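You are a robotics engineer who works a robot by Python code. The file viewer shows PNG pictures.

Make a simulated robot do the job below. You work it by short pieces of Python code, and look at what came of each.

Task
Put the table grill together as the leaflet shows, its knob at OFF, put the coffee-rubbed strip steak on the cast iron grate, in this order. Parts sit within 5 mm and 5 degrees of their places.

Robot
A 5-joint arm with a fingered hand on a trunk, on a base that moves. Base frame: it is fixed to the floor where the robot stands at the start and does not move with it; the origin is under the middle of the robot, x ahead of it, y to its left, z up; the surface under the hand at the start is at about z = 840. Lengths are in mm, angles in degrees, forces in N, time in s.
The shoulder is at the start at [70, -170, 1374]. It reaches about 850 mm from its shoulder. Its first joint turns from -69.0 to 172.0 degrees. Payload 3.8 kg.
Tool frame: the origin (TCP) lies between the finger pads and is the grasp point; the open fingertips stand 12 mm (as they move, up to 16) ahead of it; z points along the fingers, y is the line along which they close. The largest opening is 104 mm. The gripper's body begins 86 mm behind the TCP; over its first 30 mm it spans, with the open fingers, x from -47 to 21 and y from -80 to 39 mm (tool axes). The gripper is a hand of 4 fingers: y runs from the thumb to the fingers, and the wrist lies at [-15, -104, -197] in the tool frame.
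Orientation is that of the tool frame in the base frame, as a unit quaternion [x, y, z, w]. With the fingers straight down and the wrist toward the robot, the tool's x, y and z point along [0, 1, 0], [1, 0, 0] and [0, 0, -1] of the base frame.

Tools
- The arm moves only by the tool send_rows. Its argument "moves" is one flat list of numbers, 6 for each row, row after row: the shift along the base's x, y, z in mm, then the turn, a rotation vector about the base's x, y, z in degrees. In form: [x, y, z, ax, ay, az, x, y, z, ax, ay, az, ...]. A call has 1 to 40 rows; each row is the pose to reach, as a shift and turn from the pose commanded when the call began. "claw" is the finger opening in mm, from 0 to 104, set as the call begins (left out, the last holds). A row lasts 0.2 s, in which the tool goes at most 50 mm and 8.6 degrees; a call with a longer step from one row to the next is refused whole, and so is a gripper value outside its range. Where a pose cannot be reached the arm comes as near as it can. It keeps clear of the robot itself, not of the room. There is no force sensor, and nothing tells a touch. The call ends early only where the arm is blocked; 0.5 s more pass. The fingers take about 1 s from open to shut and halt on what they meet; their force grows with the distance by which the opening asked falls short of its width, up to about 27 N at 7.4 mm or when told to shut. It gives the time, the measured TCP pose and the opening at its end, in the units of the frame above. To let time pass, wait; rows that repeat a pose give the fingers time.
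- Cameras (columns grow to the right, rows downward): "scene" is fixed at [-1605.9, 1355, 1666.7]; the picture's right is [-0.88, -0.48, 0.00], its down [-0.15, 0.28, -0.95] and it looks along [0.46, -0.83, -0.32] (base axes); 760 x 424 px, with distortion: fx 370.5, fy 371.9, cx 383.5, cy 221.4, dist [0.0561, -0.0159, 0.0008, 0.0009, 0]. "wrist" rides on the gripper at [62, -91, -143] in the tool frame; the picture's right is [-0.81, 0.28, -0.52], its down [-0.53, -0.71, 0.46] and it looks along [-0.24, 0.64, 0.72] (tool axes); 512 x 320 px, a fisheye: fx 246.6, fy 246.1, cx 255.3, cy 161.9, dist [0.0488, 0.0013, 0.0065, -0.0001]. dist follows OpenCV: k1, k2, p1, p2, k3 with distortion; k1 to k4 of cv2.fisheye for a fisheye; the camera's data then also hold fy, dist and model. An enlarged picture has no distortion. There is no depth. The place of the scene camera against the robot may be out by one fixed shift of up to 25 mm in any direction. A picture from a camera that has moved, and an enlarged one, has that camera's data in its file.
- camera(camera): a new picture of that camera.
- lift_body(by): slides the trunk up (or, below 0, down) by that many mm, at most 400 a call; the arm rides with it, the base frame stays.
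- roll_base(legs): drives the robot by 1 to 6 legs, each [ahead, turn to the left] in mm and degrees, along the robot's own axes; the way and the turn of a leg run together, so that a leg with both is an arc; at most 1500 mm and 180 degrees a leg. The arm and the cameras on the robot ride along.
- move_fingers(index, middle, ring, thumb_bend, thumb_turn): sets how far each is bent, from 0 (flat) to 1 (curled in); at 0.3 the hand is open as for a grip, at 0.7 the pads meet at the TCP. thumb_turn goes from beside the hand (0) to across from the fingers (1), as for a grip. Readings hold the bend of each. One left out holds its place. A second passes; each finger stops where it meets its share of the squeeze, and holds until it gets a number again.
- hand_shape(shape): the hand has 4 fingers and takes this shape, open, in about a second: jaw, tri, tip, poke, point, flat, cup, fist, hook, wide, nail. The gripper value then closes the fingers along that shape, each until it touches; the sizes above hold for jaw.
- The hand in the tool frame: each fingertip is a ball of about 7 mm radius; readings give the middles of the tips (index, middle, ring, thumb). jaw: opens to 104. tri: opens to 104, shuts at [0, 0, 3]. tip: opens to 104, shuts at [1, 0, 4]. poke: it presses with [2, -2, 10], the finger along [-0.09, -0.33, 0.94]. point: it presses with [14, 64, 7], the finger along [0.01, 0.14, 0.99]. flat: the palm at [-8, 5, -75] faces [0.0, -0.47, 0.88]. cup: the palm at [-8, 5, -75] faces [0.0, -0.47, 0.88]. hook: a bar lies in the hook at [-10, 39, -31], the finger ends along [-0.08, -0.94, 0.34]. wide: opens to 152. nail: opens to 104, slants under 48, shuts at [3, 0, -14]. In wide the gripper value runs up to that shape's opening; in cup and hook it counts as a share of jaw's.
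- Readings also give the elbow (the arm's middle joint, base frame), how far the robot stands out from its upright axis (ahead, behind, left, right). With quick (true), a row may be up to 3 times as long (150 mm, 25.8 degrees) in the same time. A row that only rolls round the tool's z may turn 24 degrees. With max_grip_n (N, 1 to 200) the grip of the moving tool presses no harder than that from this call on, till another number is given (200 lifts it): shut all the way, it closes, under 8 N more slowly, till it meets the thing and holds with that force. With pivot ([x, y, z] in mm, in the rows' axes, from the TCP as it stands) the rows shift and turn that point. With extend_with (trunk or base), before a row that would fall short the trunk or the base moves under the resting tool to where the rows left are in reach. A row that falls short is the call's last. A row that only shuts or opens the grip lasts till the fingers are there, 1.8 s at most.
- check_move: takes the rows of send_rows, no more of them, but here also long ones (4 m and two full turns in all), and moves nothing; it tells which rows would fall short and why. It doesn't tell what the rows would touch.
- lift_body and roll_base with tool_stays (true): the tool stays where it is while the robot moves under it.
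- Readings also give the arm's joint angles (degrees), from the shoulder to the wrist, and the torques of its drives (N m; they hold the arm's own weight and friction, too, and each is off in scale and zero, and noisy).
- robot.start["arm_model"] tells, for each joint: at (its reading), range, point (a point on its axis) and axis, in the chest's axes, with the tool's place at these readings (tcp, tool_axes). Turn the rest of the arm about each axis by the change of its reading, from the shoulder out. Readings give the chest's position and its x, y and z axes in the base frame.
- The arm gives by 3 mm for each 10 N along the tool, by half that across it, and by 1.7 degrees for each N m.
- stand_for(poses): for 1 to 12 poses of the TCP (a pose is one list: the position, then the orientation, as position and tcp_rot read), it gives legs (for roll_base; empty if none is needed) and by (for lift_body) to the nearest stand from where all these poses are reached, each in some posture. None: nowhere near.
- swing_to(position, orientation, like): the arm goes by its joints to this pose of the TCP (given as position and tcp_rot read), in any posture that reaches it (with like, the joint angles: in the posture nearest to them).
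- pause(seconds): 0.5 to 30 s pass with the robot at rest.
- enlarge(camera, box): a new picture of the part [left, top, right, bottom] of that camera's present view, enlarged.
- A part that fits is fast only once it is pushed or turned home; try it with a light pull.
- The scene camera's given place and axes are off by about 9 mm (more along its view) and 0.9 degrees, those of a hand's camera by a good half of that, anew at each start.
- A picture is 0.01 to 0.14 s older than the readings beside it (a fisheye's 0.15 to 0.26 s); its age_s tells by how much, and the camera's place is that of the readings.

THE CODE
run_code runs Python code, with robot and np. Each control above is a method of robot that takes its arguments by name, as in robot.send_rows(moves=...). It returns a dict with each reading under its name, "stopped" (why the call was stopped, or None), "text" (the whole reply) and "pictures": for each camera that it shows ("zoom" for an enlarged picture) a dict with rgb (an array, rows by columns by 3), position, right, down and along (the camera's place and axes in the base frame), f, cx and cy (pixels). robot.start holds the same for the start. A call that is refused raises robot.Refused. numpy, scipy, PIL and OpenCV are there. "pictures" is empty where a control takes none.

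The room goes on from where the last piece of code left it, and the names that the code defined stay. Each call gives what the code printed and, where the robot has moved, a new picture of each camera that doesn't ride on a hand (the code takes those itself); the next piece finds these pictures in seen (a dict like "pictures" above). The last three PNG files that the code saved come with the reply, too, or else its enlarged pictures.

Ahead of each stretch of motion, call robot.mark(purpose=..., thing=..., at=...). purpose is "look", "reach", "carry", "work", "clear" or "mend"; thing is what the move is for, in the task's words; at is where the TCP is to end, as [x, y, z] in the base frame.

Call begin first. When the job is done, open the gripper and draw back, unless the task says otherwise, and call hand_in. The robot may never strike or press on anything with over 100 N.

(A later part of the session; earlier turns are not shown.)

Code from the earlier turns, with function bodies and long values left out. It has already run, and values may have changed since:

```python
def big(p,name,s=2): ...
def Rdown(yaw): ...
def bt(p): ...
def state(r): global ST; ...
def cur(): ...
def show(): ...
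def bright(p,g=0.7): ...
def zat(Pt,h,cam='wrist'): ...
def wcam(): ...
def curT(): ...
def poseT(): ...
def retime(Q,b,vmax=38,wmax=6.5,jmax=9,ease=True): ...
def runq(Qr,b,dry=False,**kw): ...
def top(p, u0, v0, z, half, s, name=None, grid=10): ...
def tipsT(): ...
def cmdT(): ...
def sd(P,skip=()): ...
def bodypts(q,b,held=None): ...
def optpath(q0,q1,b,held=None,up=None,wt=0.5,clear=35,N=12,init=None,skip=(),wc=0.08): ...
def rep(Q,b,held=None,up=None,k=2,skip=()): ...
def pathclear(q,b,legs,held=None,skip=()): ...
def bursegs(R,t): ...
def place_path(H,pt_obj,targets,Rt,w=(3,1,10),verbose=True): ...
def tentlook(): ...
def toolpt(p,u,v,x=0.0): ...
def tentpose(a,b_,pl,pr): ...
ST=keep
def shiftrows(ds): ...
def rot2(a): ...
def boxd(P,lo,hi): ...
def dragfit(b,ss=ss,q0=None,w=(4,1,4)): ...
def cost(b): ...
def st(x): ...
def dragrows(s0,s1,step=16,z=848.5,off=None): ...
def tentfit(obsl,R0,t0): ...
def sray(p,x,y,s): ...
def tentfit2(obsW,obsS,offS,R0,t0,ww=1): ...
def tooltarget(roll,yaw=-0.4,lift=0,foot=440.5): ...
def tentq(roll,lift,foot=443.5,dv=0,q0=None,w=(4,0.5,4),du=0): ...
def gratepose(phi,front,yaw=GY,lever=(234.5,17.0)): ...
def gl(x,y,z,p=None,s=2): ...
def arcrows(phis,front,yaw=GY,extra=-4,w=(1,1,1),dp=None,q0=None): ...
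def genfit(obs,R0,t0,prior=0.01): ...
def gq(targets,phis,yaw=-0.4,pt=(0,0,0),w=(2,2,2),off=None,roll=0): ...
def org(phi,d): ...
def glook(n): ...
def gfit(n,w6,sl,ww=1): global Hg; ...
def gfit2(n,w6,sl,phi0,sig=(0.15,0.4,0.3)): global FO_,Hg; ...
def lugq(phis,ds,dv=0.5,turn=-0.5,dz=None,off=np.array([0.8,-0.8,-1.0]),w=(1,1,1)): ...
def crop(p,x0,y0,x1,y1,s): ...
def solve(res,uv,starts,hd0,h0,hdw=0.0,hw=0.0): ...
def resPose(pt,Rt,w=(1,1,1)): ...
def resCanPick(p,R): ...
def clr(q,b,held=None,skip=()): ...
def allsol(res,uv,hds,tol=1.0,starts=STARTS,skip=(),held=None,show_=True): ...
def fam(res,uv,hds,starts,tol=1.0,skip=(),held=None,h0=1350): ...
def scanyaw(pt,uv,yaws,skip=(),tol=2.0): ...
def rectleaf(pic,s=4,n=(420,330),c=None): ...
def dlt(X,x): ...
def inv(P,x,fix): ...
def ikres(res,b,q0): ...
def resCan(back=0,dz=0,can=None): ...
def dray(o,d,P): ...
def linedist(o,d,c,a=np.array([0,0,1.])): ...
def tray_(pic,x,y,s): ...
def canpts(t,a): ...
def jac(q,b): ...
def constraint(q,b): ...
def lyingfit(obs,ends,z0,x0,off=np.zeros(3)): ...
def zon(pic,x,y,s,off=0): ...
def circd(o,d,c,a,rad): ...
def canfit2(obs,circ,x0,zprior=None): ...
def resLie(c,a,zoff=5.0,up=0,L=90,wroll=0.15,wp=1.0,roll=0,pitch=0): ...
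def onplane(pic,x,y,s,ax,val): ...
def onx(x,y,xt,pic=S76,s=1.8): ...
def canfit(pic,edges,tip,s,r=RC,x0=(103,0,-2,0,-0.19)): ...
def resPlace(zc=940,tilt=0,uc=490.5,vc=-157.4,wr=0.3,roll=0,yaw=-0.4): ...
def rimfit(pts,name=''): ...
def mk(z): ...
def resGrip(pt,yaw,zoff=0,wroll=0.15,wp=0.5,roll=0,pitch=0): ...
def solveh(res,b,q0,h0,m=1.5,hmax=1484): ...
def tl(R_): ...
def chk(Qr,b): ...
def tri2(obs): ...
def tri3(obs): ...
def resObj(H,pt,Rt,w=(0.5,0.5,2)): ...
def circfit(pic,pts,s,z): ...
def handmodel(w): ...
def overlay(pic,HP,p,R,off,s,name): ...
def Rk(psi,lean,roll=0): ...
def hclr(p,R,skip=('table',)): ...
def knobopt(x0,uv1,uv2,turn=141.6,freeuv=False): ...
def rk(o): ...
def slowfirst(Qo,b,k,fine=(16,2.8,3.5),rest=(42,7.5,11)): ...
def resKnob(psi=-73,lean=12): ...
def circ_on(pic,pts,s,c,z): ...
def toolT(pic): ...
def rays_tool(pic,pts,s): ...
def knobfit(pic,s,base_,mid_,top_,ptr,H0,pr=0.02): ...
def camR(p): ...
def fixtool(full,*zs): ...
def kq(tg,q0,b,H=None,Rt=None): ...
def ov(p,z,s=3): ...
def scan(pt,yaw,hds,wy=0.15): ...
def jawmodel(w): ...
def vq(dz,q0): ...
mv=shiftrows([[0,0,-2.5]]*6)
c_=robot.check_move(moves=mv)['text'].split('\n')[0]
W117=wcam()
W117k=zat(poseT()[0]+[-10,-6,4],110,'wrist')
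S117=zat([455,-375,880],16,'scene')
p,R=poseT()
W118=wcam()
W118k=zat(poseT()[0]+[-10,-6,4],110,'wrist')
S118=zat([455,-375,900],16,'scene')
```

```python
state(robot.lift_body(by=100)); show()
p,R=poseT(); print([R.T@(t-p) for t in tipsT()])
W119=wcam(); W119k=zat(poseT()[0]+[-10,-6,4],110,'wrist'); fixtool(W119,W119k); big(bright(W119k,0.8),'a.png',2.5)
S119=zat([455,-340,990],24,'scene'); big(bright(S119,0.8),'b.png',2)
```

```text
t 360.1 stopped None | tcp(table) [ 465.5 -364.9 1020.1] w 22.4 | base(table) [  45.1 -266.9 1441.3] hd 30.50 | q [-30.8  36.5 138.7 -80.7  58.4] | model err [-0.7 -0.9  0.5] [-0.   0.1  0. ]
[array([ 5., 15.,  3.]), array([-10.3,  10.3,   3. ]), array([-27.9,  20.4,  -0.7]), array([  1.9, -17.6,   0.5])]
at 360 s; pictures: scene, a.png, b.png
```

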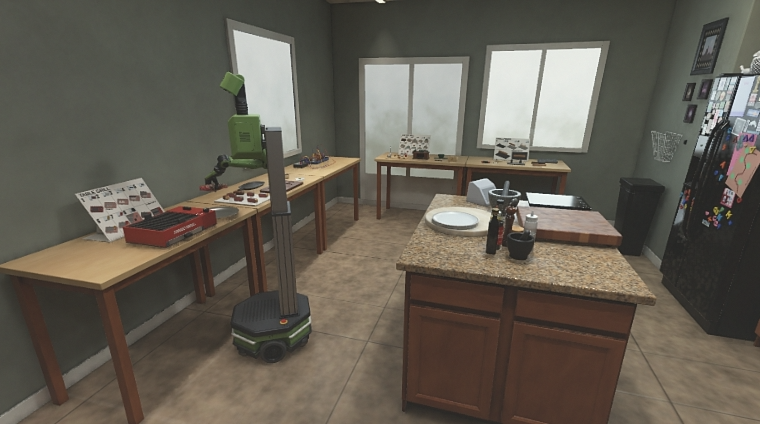

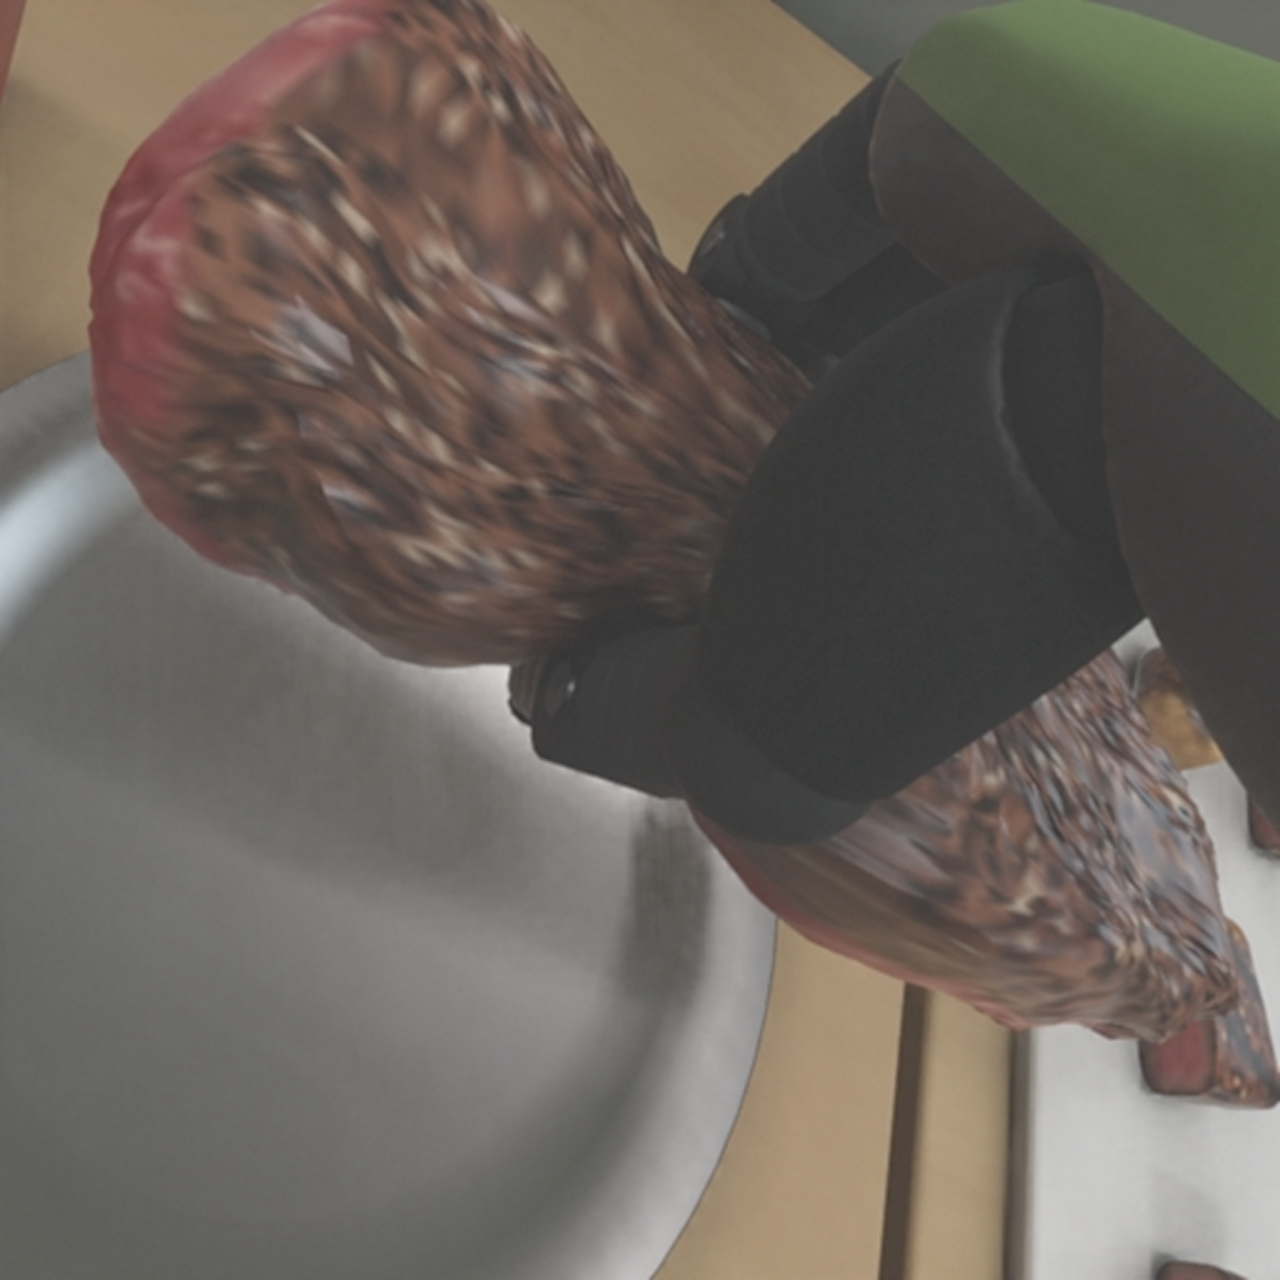

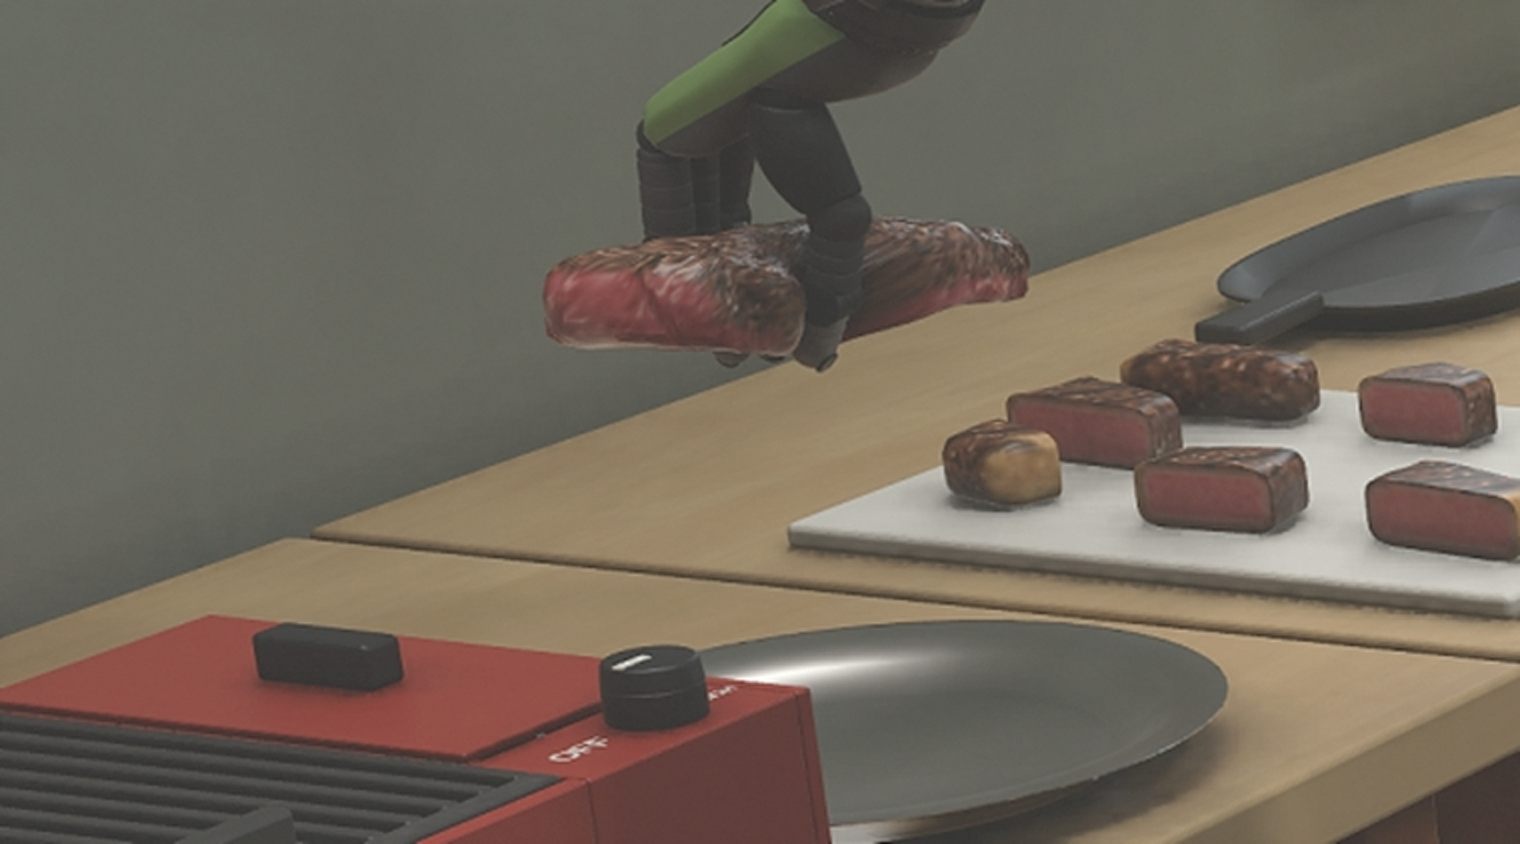

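```python
q,b=curT()
PS=np.array([470,50,953.5])
qP,bP,e=solveh(resPose(PS,Rdown(16),(1,1,1)),[b[0],b[1],80,1400],[-8,35,125,-105,72],1340,m=3,hmax=1440); print(qP,bP,e)
heldS=np.array([[x,y+0.25*x,z] for x in (-112,-60,0,40,85) for y in (-40,40) for z in (5,-30)],float)
Qo=optpath(q,qP,b,heldS,np.array([0,0,-1.]),wt=1.0,clear=35,N=6)
rep(Qo,b,heldS,k=4); Q2=retime(Qo,b,30,6,8)
pathclear(qP,b,[[0,80-b[2]]],heldS)
robot.mark(purpose='carry',thing='coffee-rubbed strip steak',at=bt(PS).tolist())
if e<1 and runq(Q2,b,claw=30):
    p,R=poseT(); print([R.T@(t-p) for t in tipsT()])
    q,b=curT()
    if np.abs(q-qP).max()<3 and 15<ST['width']<55:
        state(robot.roll_base(legs=[[0,float(80-b[2])]])); show()
        p,R=poseT(); print([R.T@(t-p) for t in tipsT()],tl(R))
    W120=wcam(); fixtool(W120); big(bright(W120,0.8),'a.png',2.5)
    S120=zat([470,30,990],36,'scene'); big(bright(S120,0.8),'b.png',2)
```

```text
[  -4.8   34.9  128.4 -109.1   71.5] [np.float64(45.119218257132594), np.float64(-266.88998884159224), 80, np.float64(1325.6862445616528)] 6.148227900962895e-13
[-31, 36, 139, -81, 58] [465, -366, 1021] clr 98(52) self 113 tilt 0
[-25, 36, 137, -87, 61] [489, -369, 1027] clr 104(52) self 127 tilt 0
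[-19, 35, 135, -93, 64] [512, -373, 1036] clr 113(52) self 141 tilt 0
[-13, 35, 132, -100, 67] [533, -377, 1048] clr 126(52) self 149 tilt 0
[-8, 35, 130, -106, 70] [553, -382, 1061] clr 141(52) self 161 tilt 0
[-5, 35, 128, -109, 72] [562, -384, 1069] clr 150(52) self 168 tilt 0
leg clear 48 arm clear 95 at step 6 end [  45.1 -266.9   80. ] base u range 45 45
t 362.2 stopped None | tcp(table) [ 561.9 -382.4 1069.4] w 33.0 | base(table) [  44.9 -266.8 1441.3] hd 30.50 | q [  -4.9   35.   128.8 -109.1   71.5] | model err [-0.5 -1.1  1.1] [-0.  -0.  -0.1]
[array([ 5.7, 26.4,  4. ]), array([-11.1,  20.9,   3.5]), array([-27.5,  23.8,  -0.3]), array([  1.7, -27.8,   3.6])]
t 365.6 stopped None | tcp(table) [ 462.8   58.4 1070.2] w 33.2 | base(table) [  45.3 -268.  1440.8] hd 81.25 | q [  -4.6   34.9  128.6 -109.7   71.4] | model err [-0.1 -1.  -0.3] [-0.1 -0.1 -0.1]
[array([ 5.4, 25.3,  4. ]), array([-10.9,  21.4,   4.8]), array([-28.6,  25.3,   0.1]), array([  0.5, -26.6,   2.5])] roll -0.1 pitch -0.1
at 366 s; pictures: scene, a.png, b.png
```

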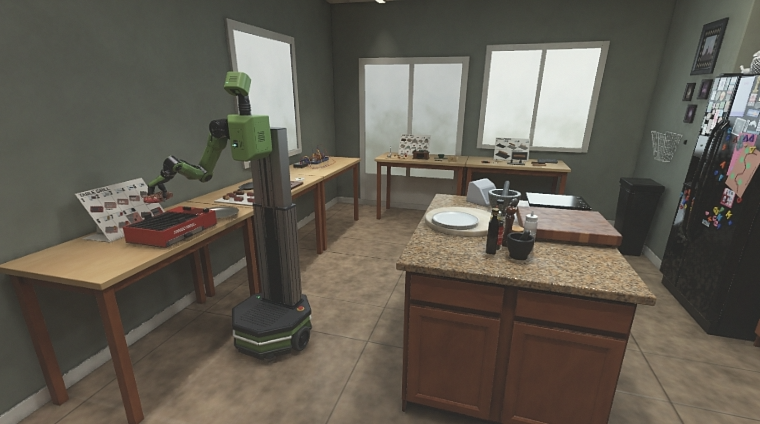

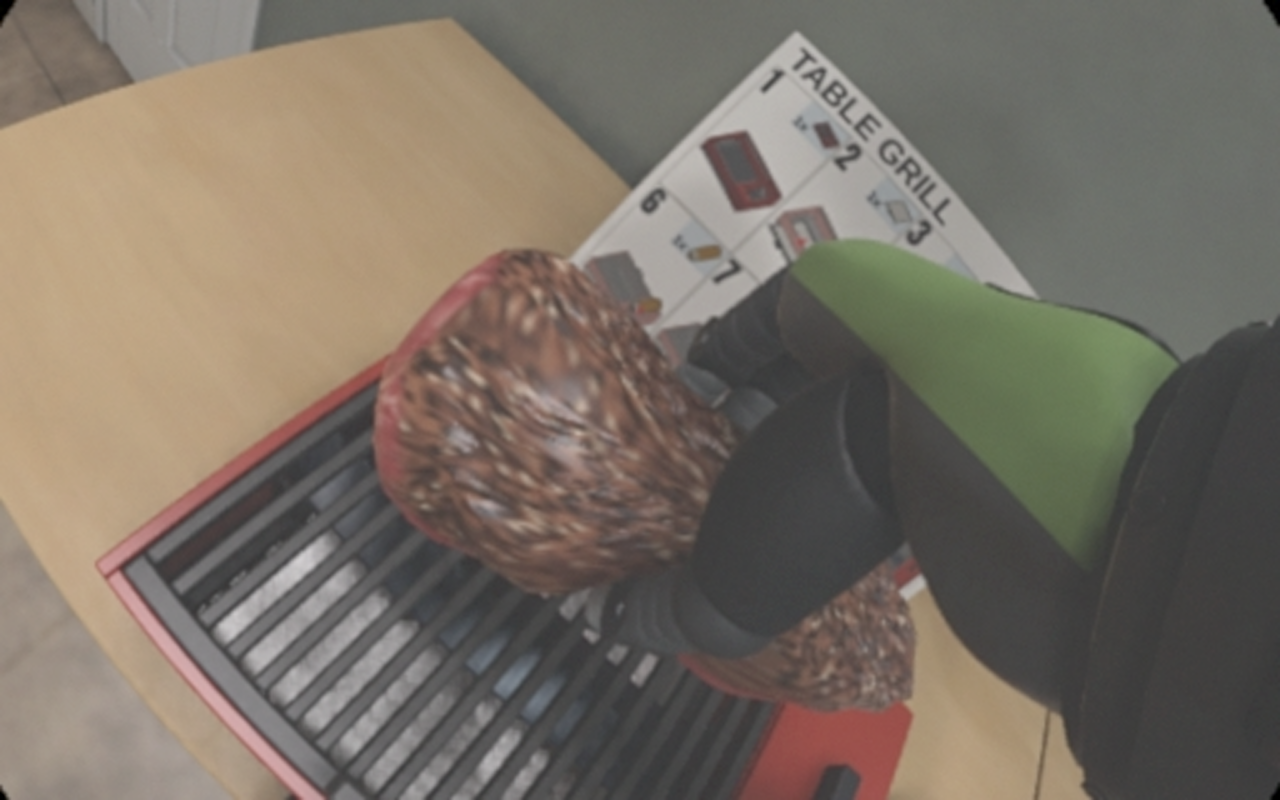

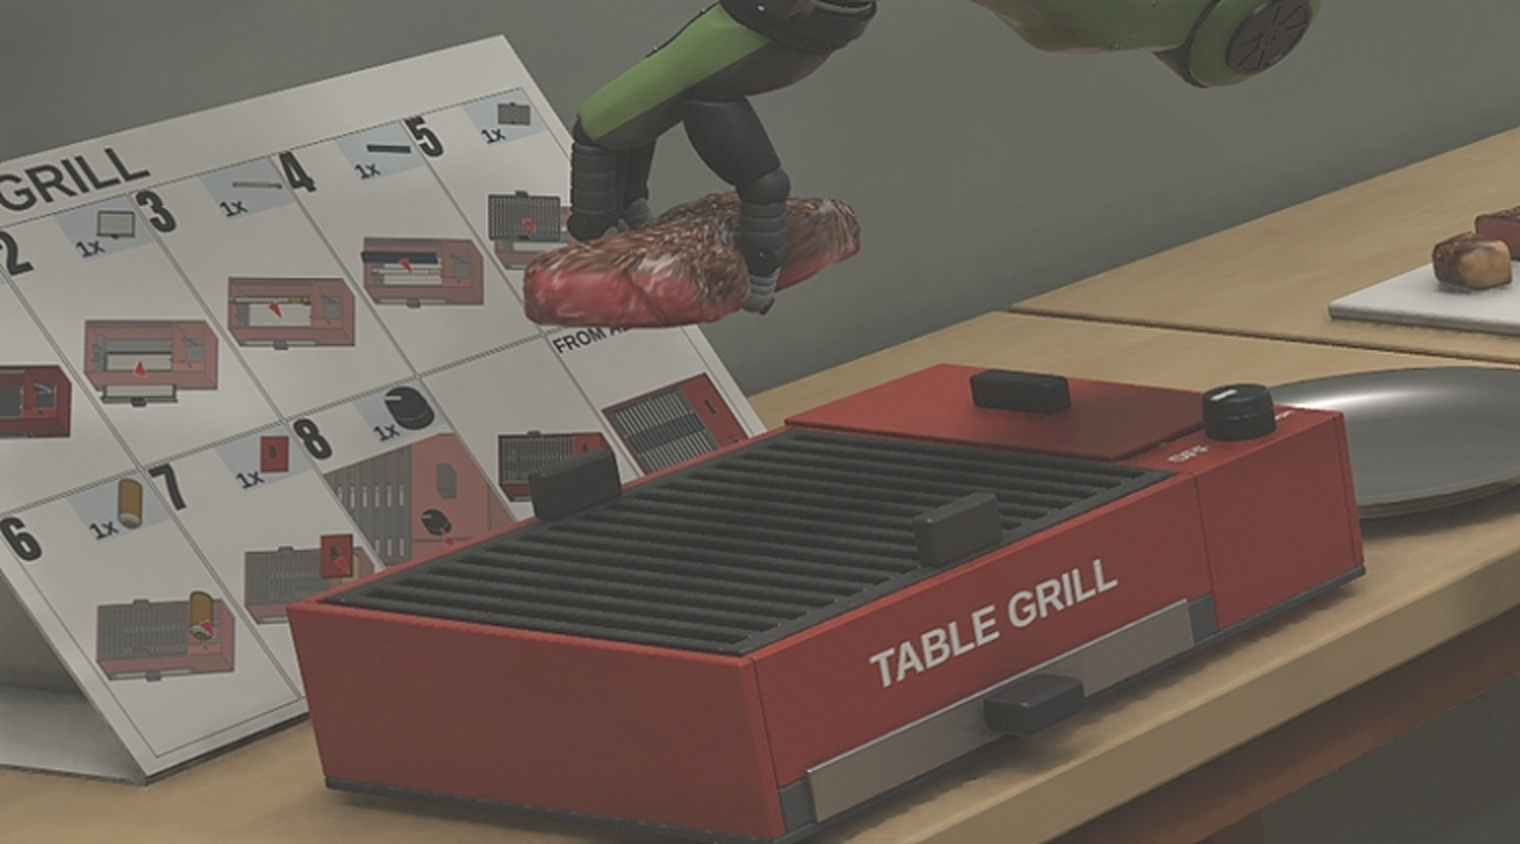

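```python
q,b=curT(); dz=953.5-poseT()[0][2]
P,_,_=bodypts(q,[b[0],b[1],b[2],b[3]+dz]); d=sd(P[:,:3],())-P[:,3]; print(np.round(d[-12:]))
if d[-12:].min()>15:
    state(robot.lift_body(by=float(dz))); show()
    p,R=poseT(); print(tipsT(),cmdT()); print(ST['text'].split('joint torques')[1][:60])
    W121=wcam(); fixtool(W121); big(bright(W121,0.8),'a.png',2.5)
    S121=zat([470,40,960],26,'scene'); big(bright(S121,0.8),'b.png',2)
```

```text
[ 83.  83.  95.  95.  91. 100. 141. 114. 117.  58.  69. 118.]
t 368.1 stopped None | tcp(table) [464.2  59.  953.8] w 32.9 | base(table) [  45.3 -266.4 1325.2] hd 81.25 | q [  -4.5   35.   128.7 -109.8   71.4] | model err [-1.2  0.   1.8] [ 0.1 -0.1 -0.1]
[[486.7  71.6 949.8]
 [487.5  54.6 949.8]
 [496.1  40.8 954.1]
 [439.9  51.5 951.1]] [462.   59.6 952.9]
: [6.99, 6.12, -1.35, 4.61, 0.07, 0.7, 0.18]
elbow: [460.8,
at 368 s; pictures: scene, a.png, b.png
```

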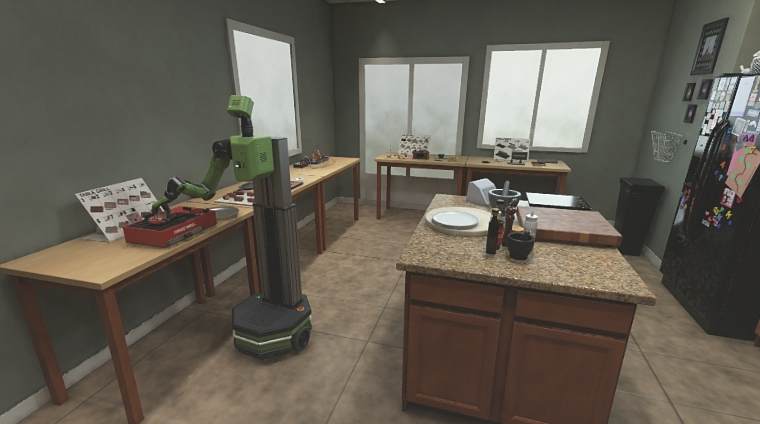

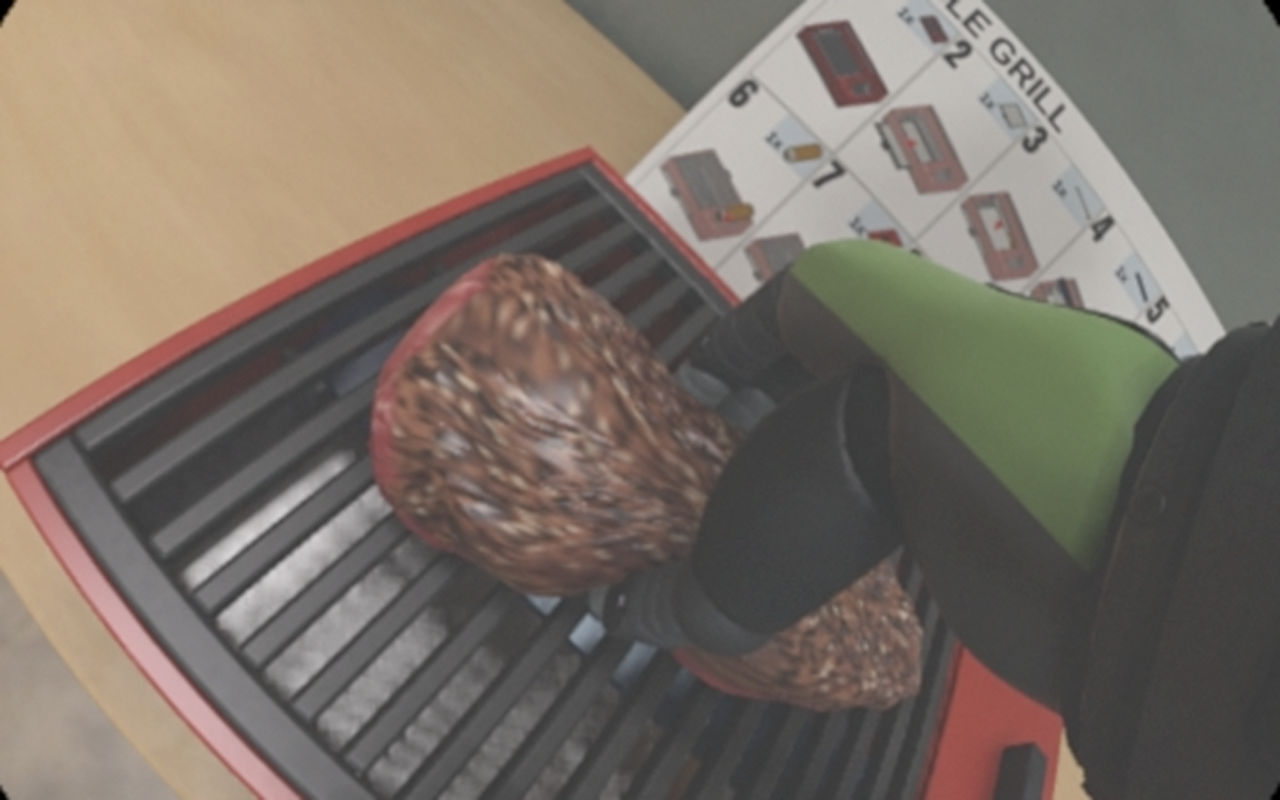

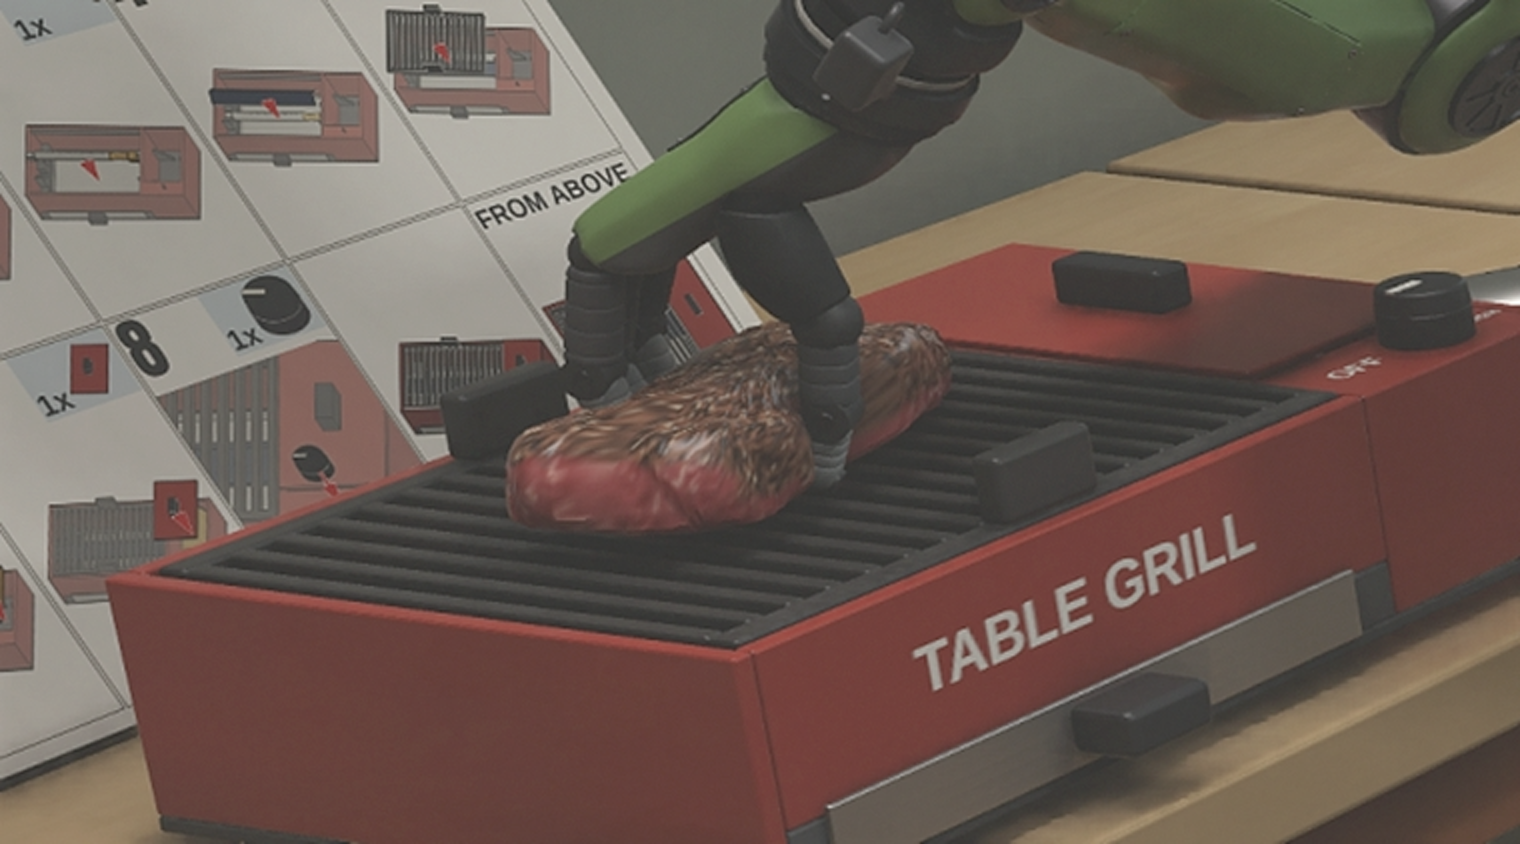

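```python
robot.mark(purpose='clear',thing='coffee-rubbed strip steak',at=bt(poseT()[0]+[0,0,150]).tolist())
state(robot.send_rows(moves=[0,0,0,0,0,0],claw=104,max_grip_n=200)); show()
p,R=poseT(); print([R.T@(t-p) for t in tipsT()])
W122=wcam(); fixtool(W122); big(bright(W122,0.8),'a.png',2.5)
S122=zat([470,40,960],26,'scene'); big(bright(S122,0.8),'b.png',2)
```

```text
t 369.5 stopped None | tcp(table) [463.3  59.3 953.4] w 103.2 | base(table) [  45.1 -266.9 1325.2] hd 81.26 | q [  -4.7   34.9  128.6 -109.6   71.4] | model err [-0.8 -1.3  0.5] [-0.1 -0.1 -0. ]
[array([ 5.8, 54.3,  3.7]), array([-11.2,  59.6,   3. ]), array([-28. ,  60.4,   0.2]), array([ -0.4, -59.7,   1.7])]
at 370 s; pictures: scene, a.png, b.png
```

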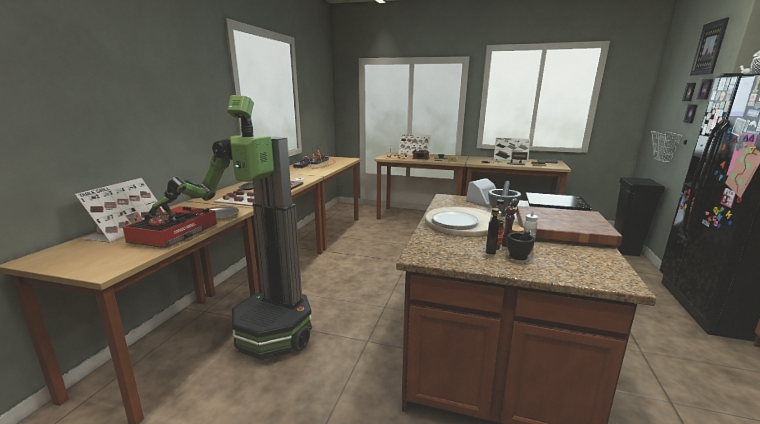

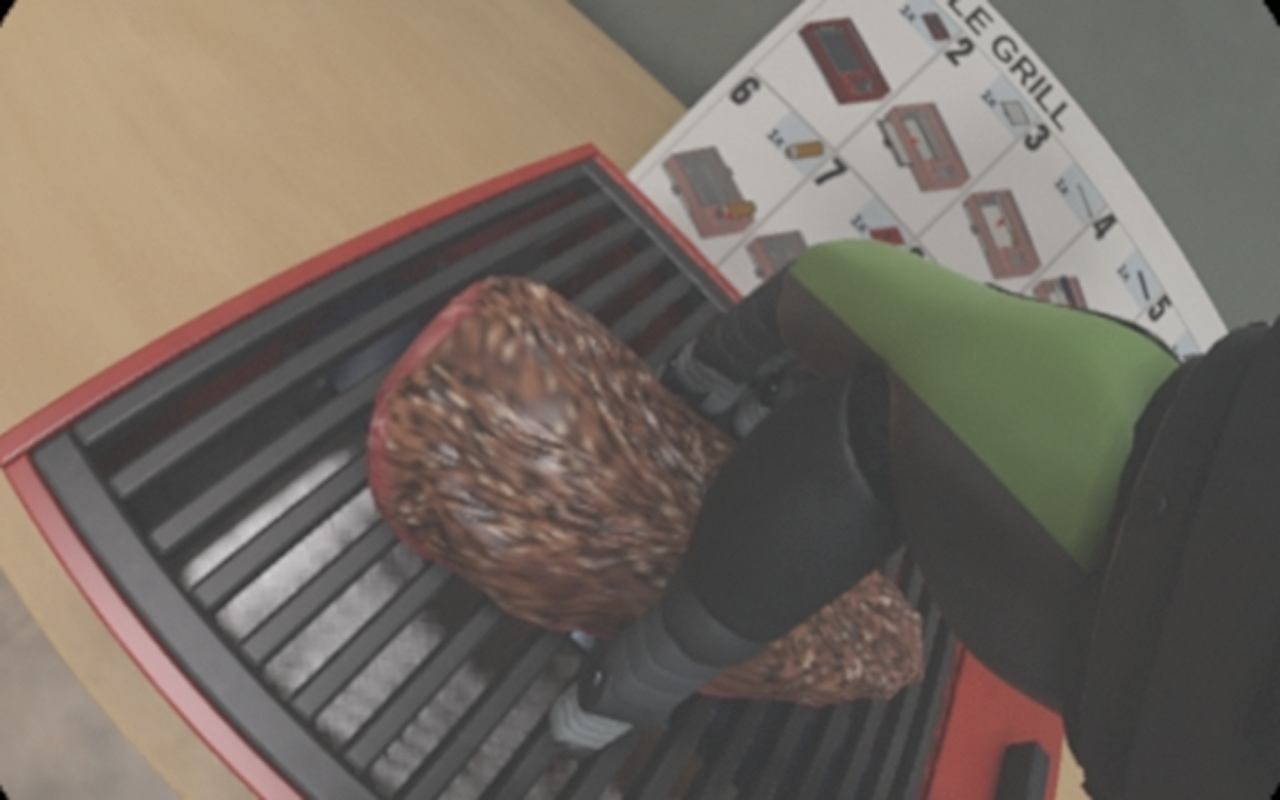

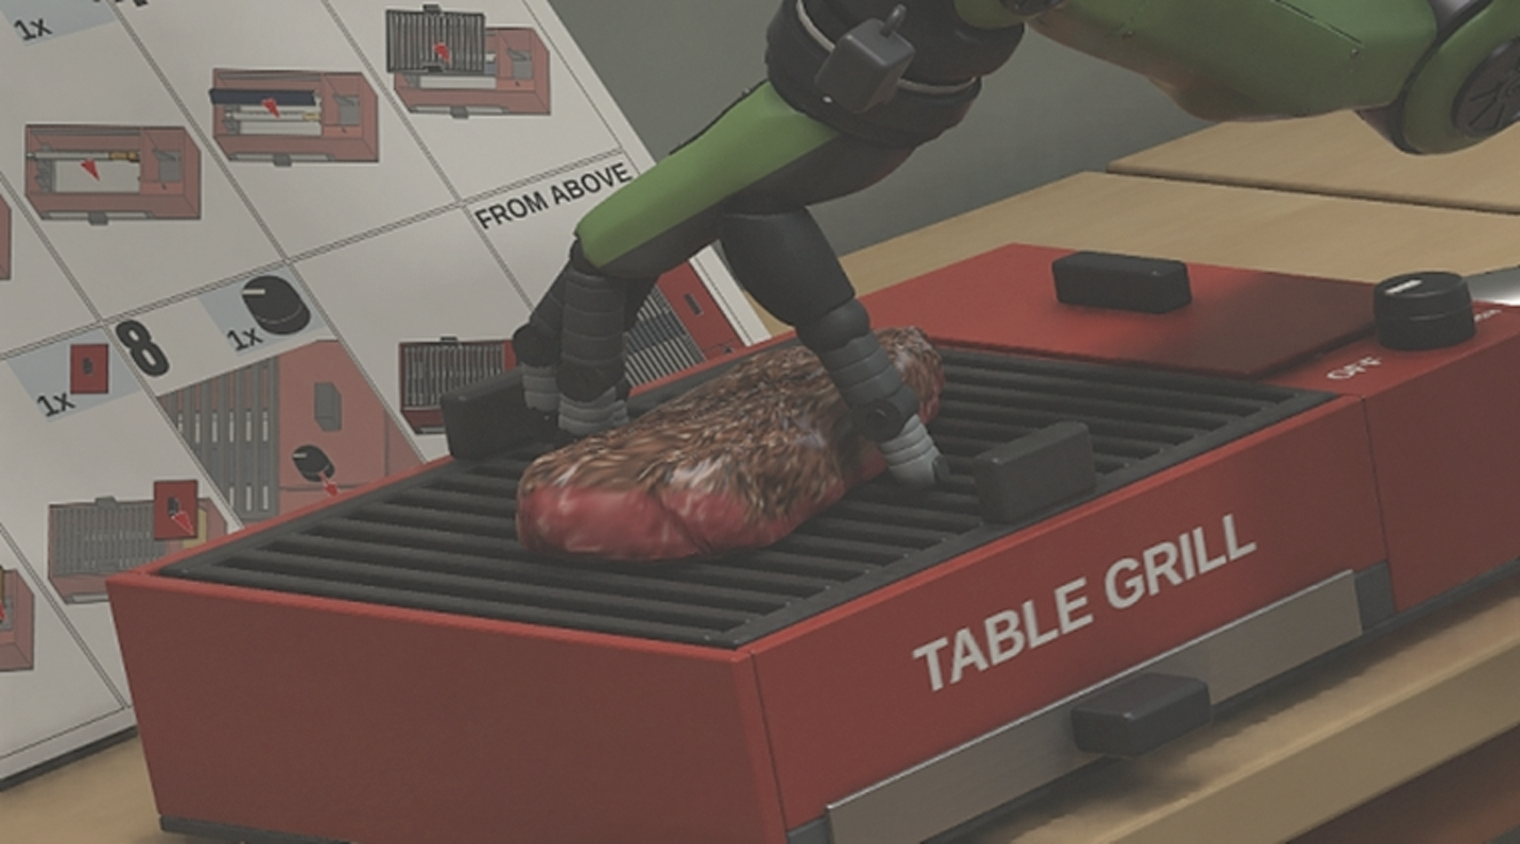

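```python
state(robot.lift_body(by=155)); state(robot.pause(seconds=1.0)); show()
W123=wcam(); fixtool(W123); big(bright(W123,0.8),'a.png',2.5)
S123=zat([470,-90,930],52,'scene'); big(bright(S123,0.8),'b.png',2)
top(W123,470,0,945,230,2.8,'c.png',grid=20)
```

```text
t 372.9 stopped None | tcp(table) [ 461.9   58.8 1108.1] w 102.8 | base(table) [  44.1 -266.  1478.9] hd 81.25 | q [  -4.6   34.9  128.7 -109.7   71.4] | model err [-1.   0.5  0.4] [ 0.1  0.  -0. ]
at 373 s; pictures: scene, a.png, b.png, c.png
```

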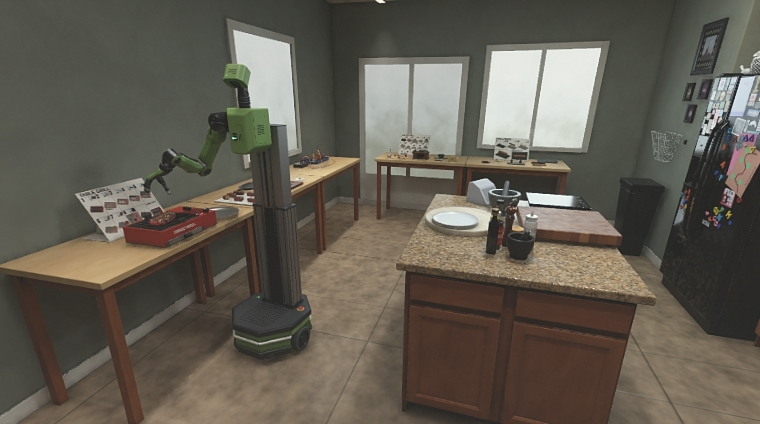

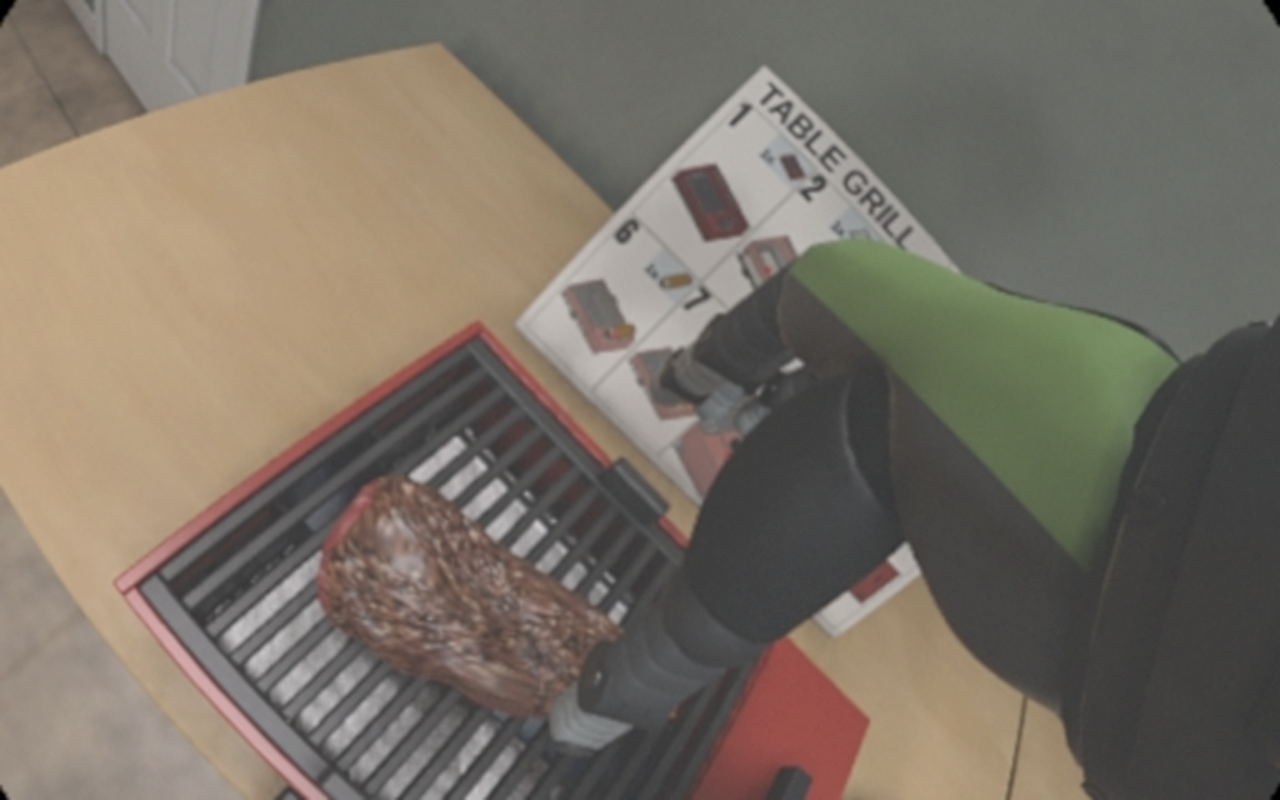

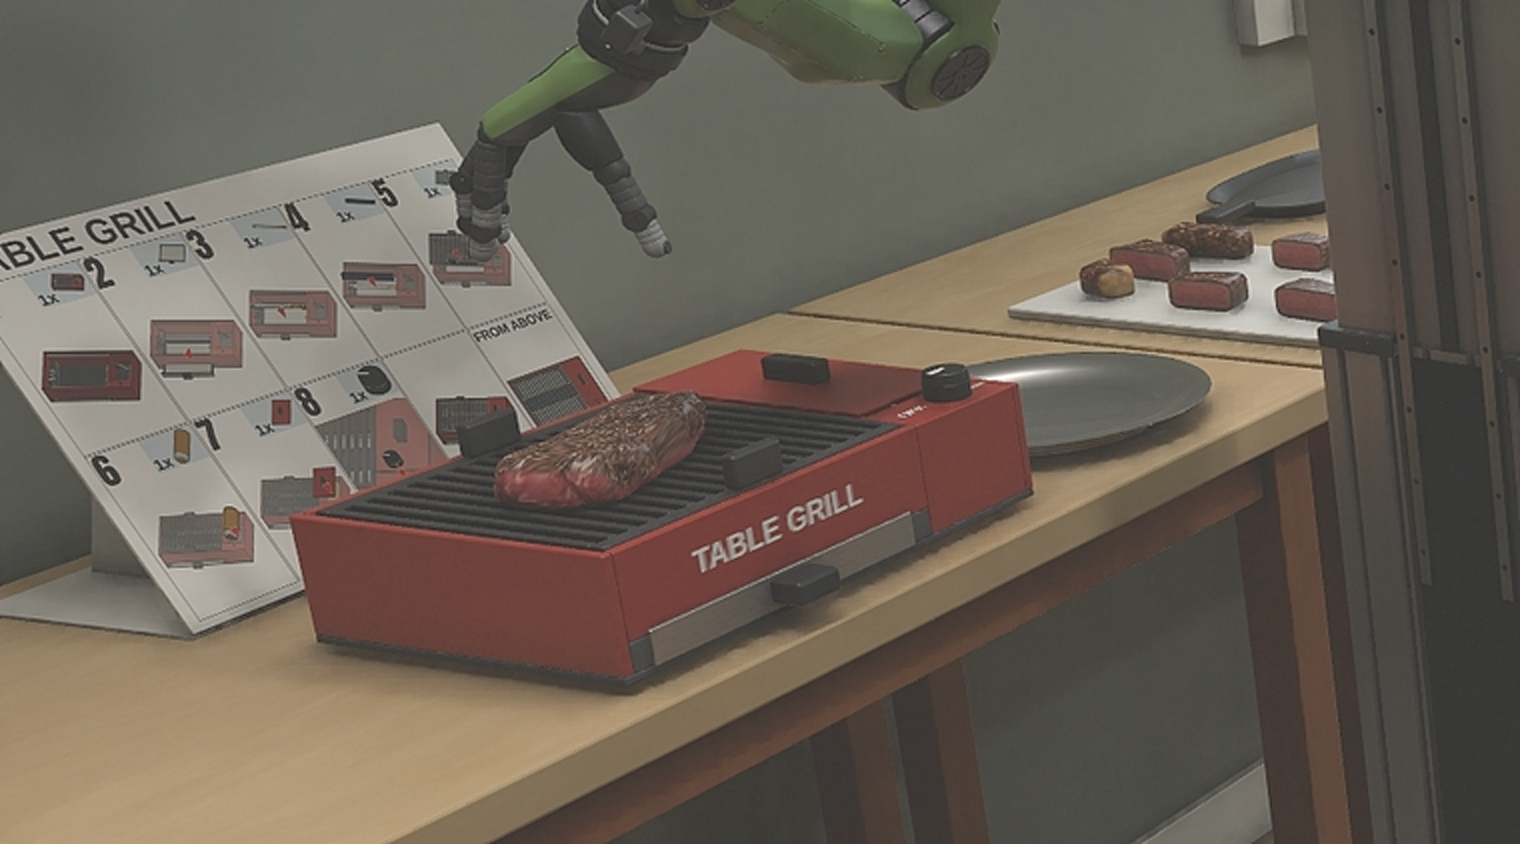

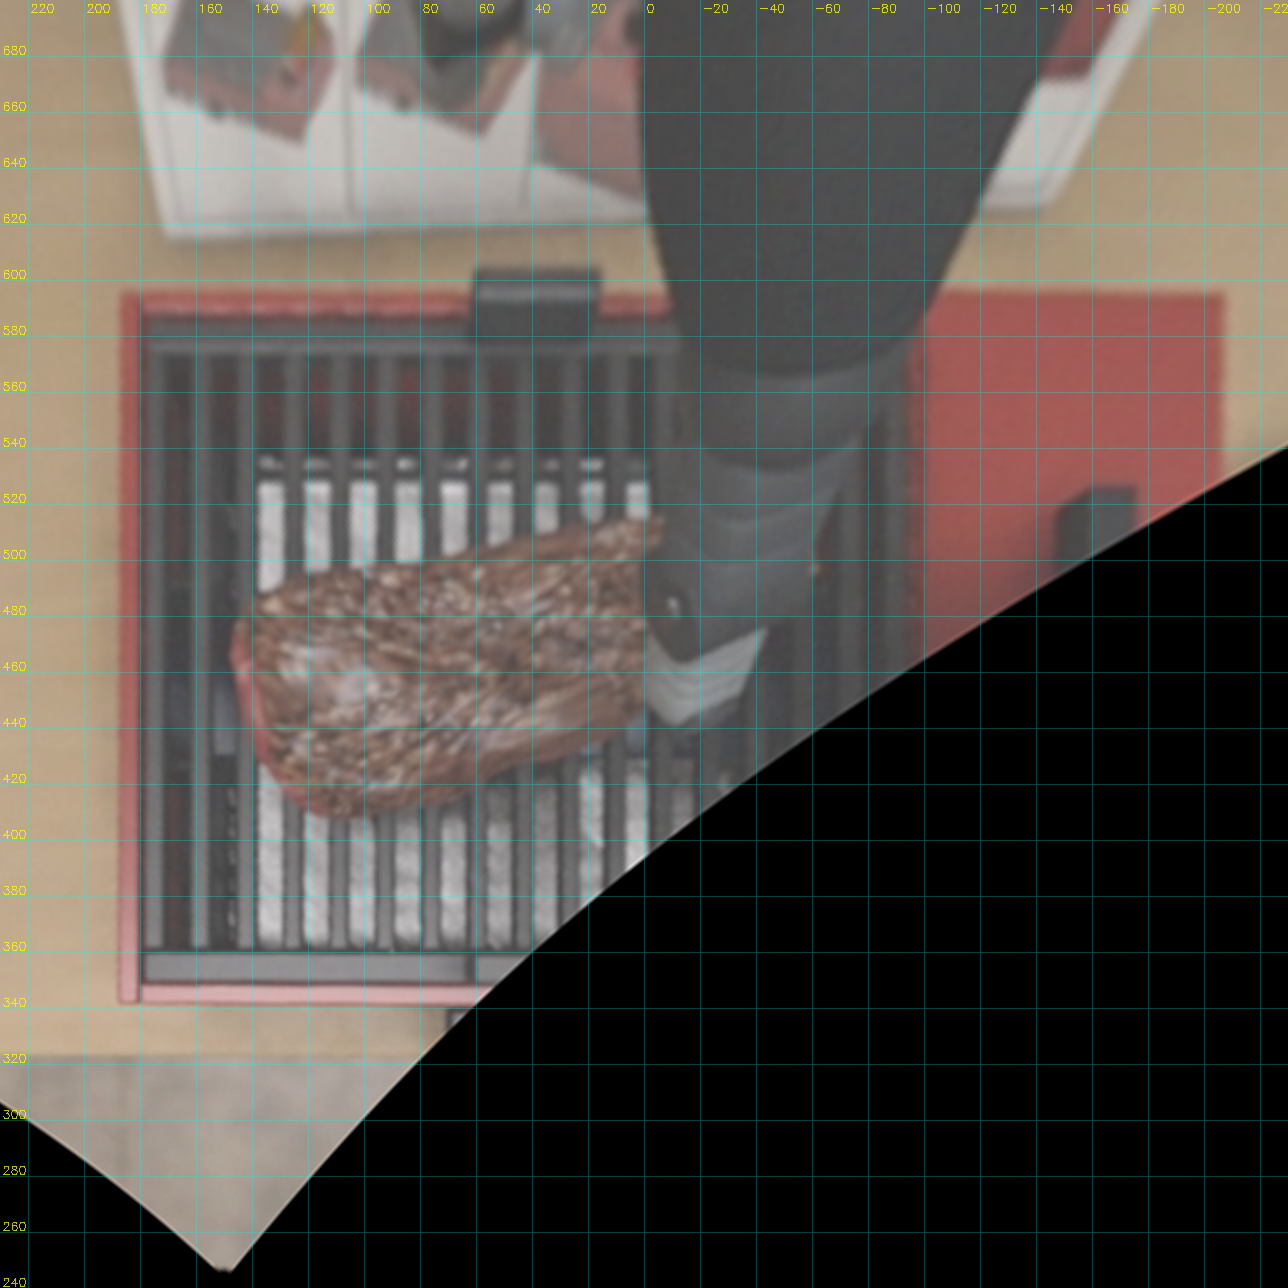

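```python
S124=zat([400,-140,940],18,'scene'); big(bright(S124,0.75),'a.png',2)
S125=zat([340,40,880],26,'scene'); big(bright(S125,0.75),'b.png',2)
```

```text
at 373 s; pictures: a.png, b.png
```

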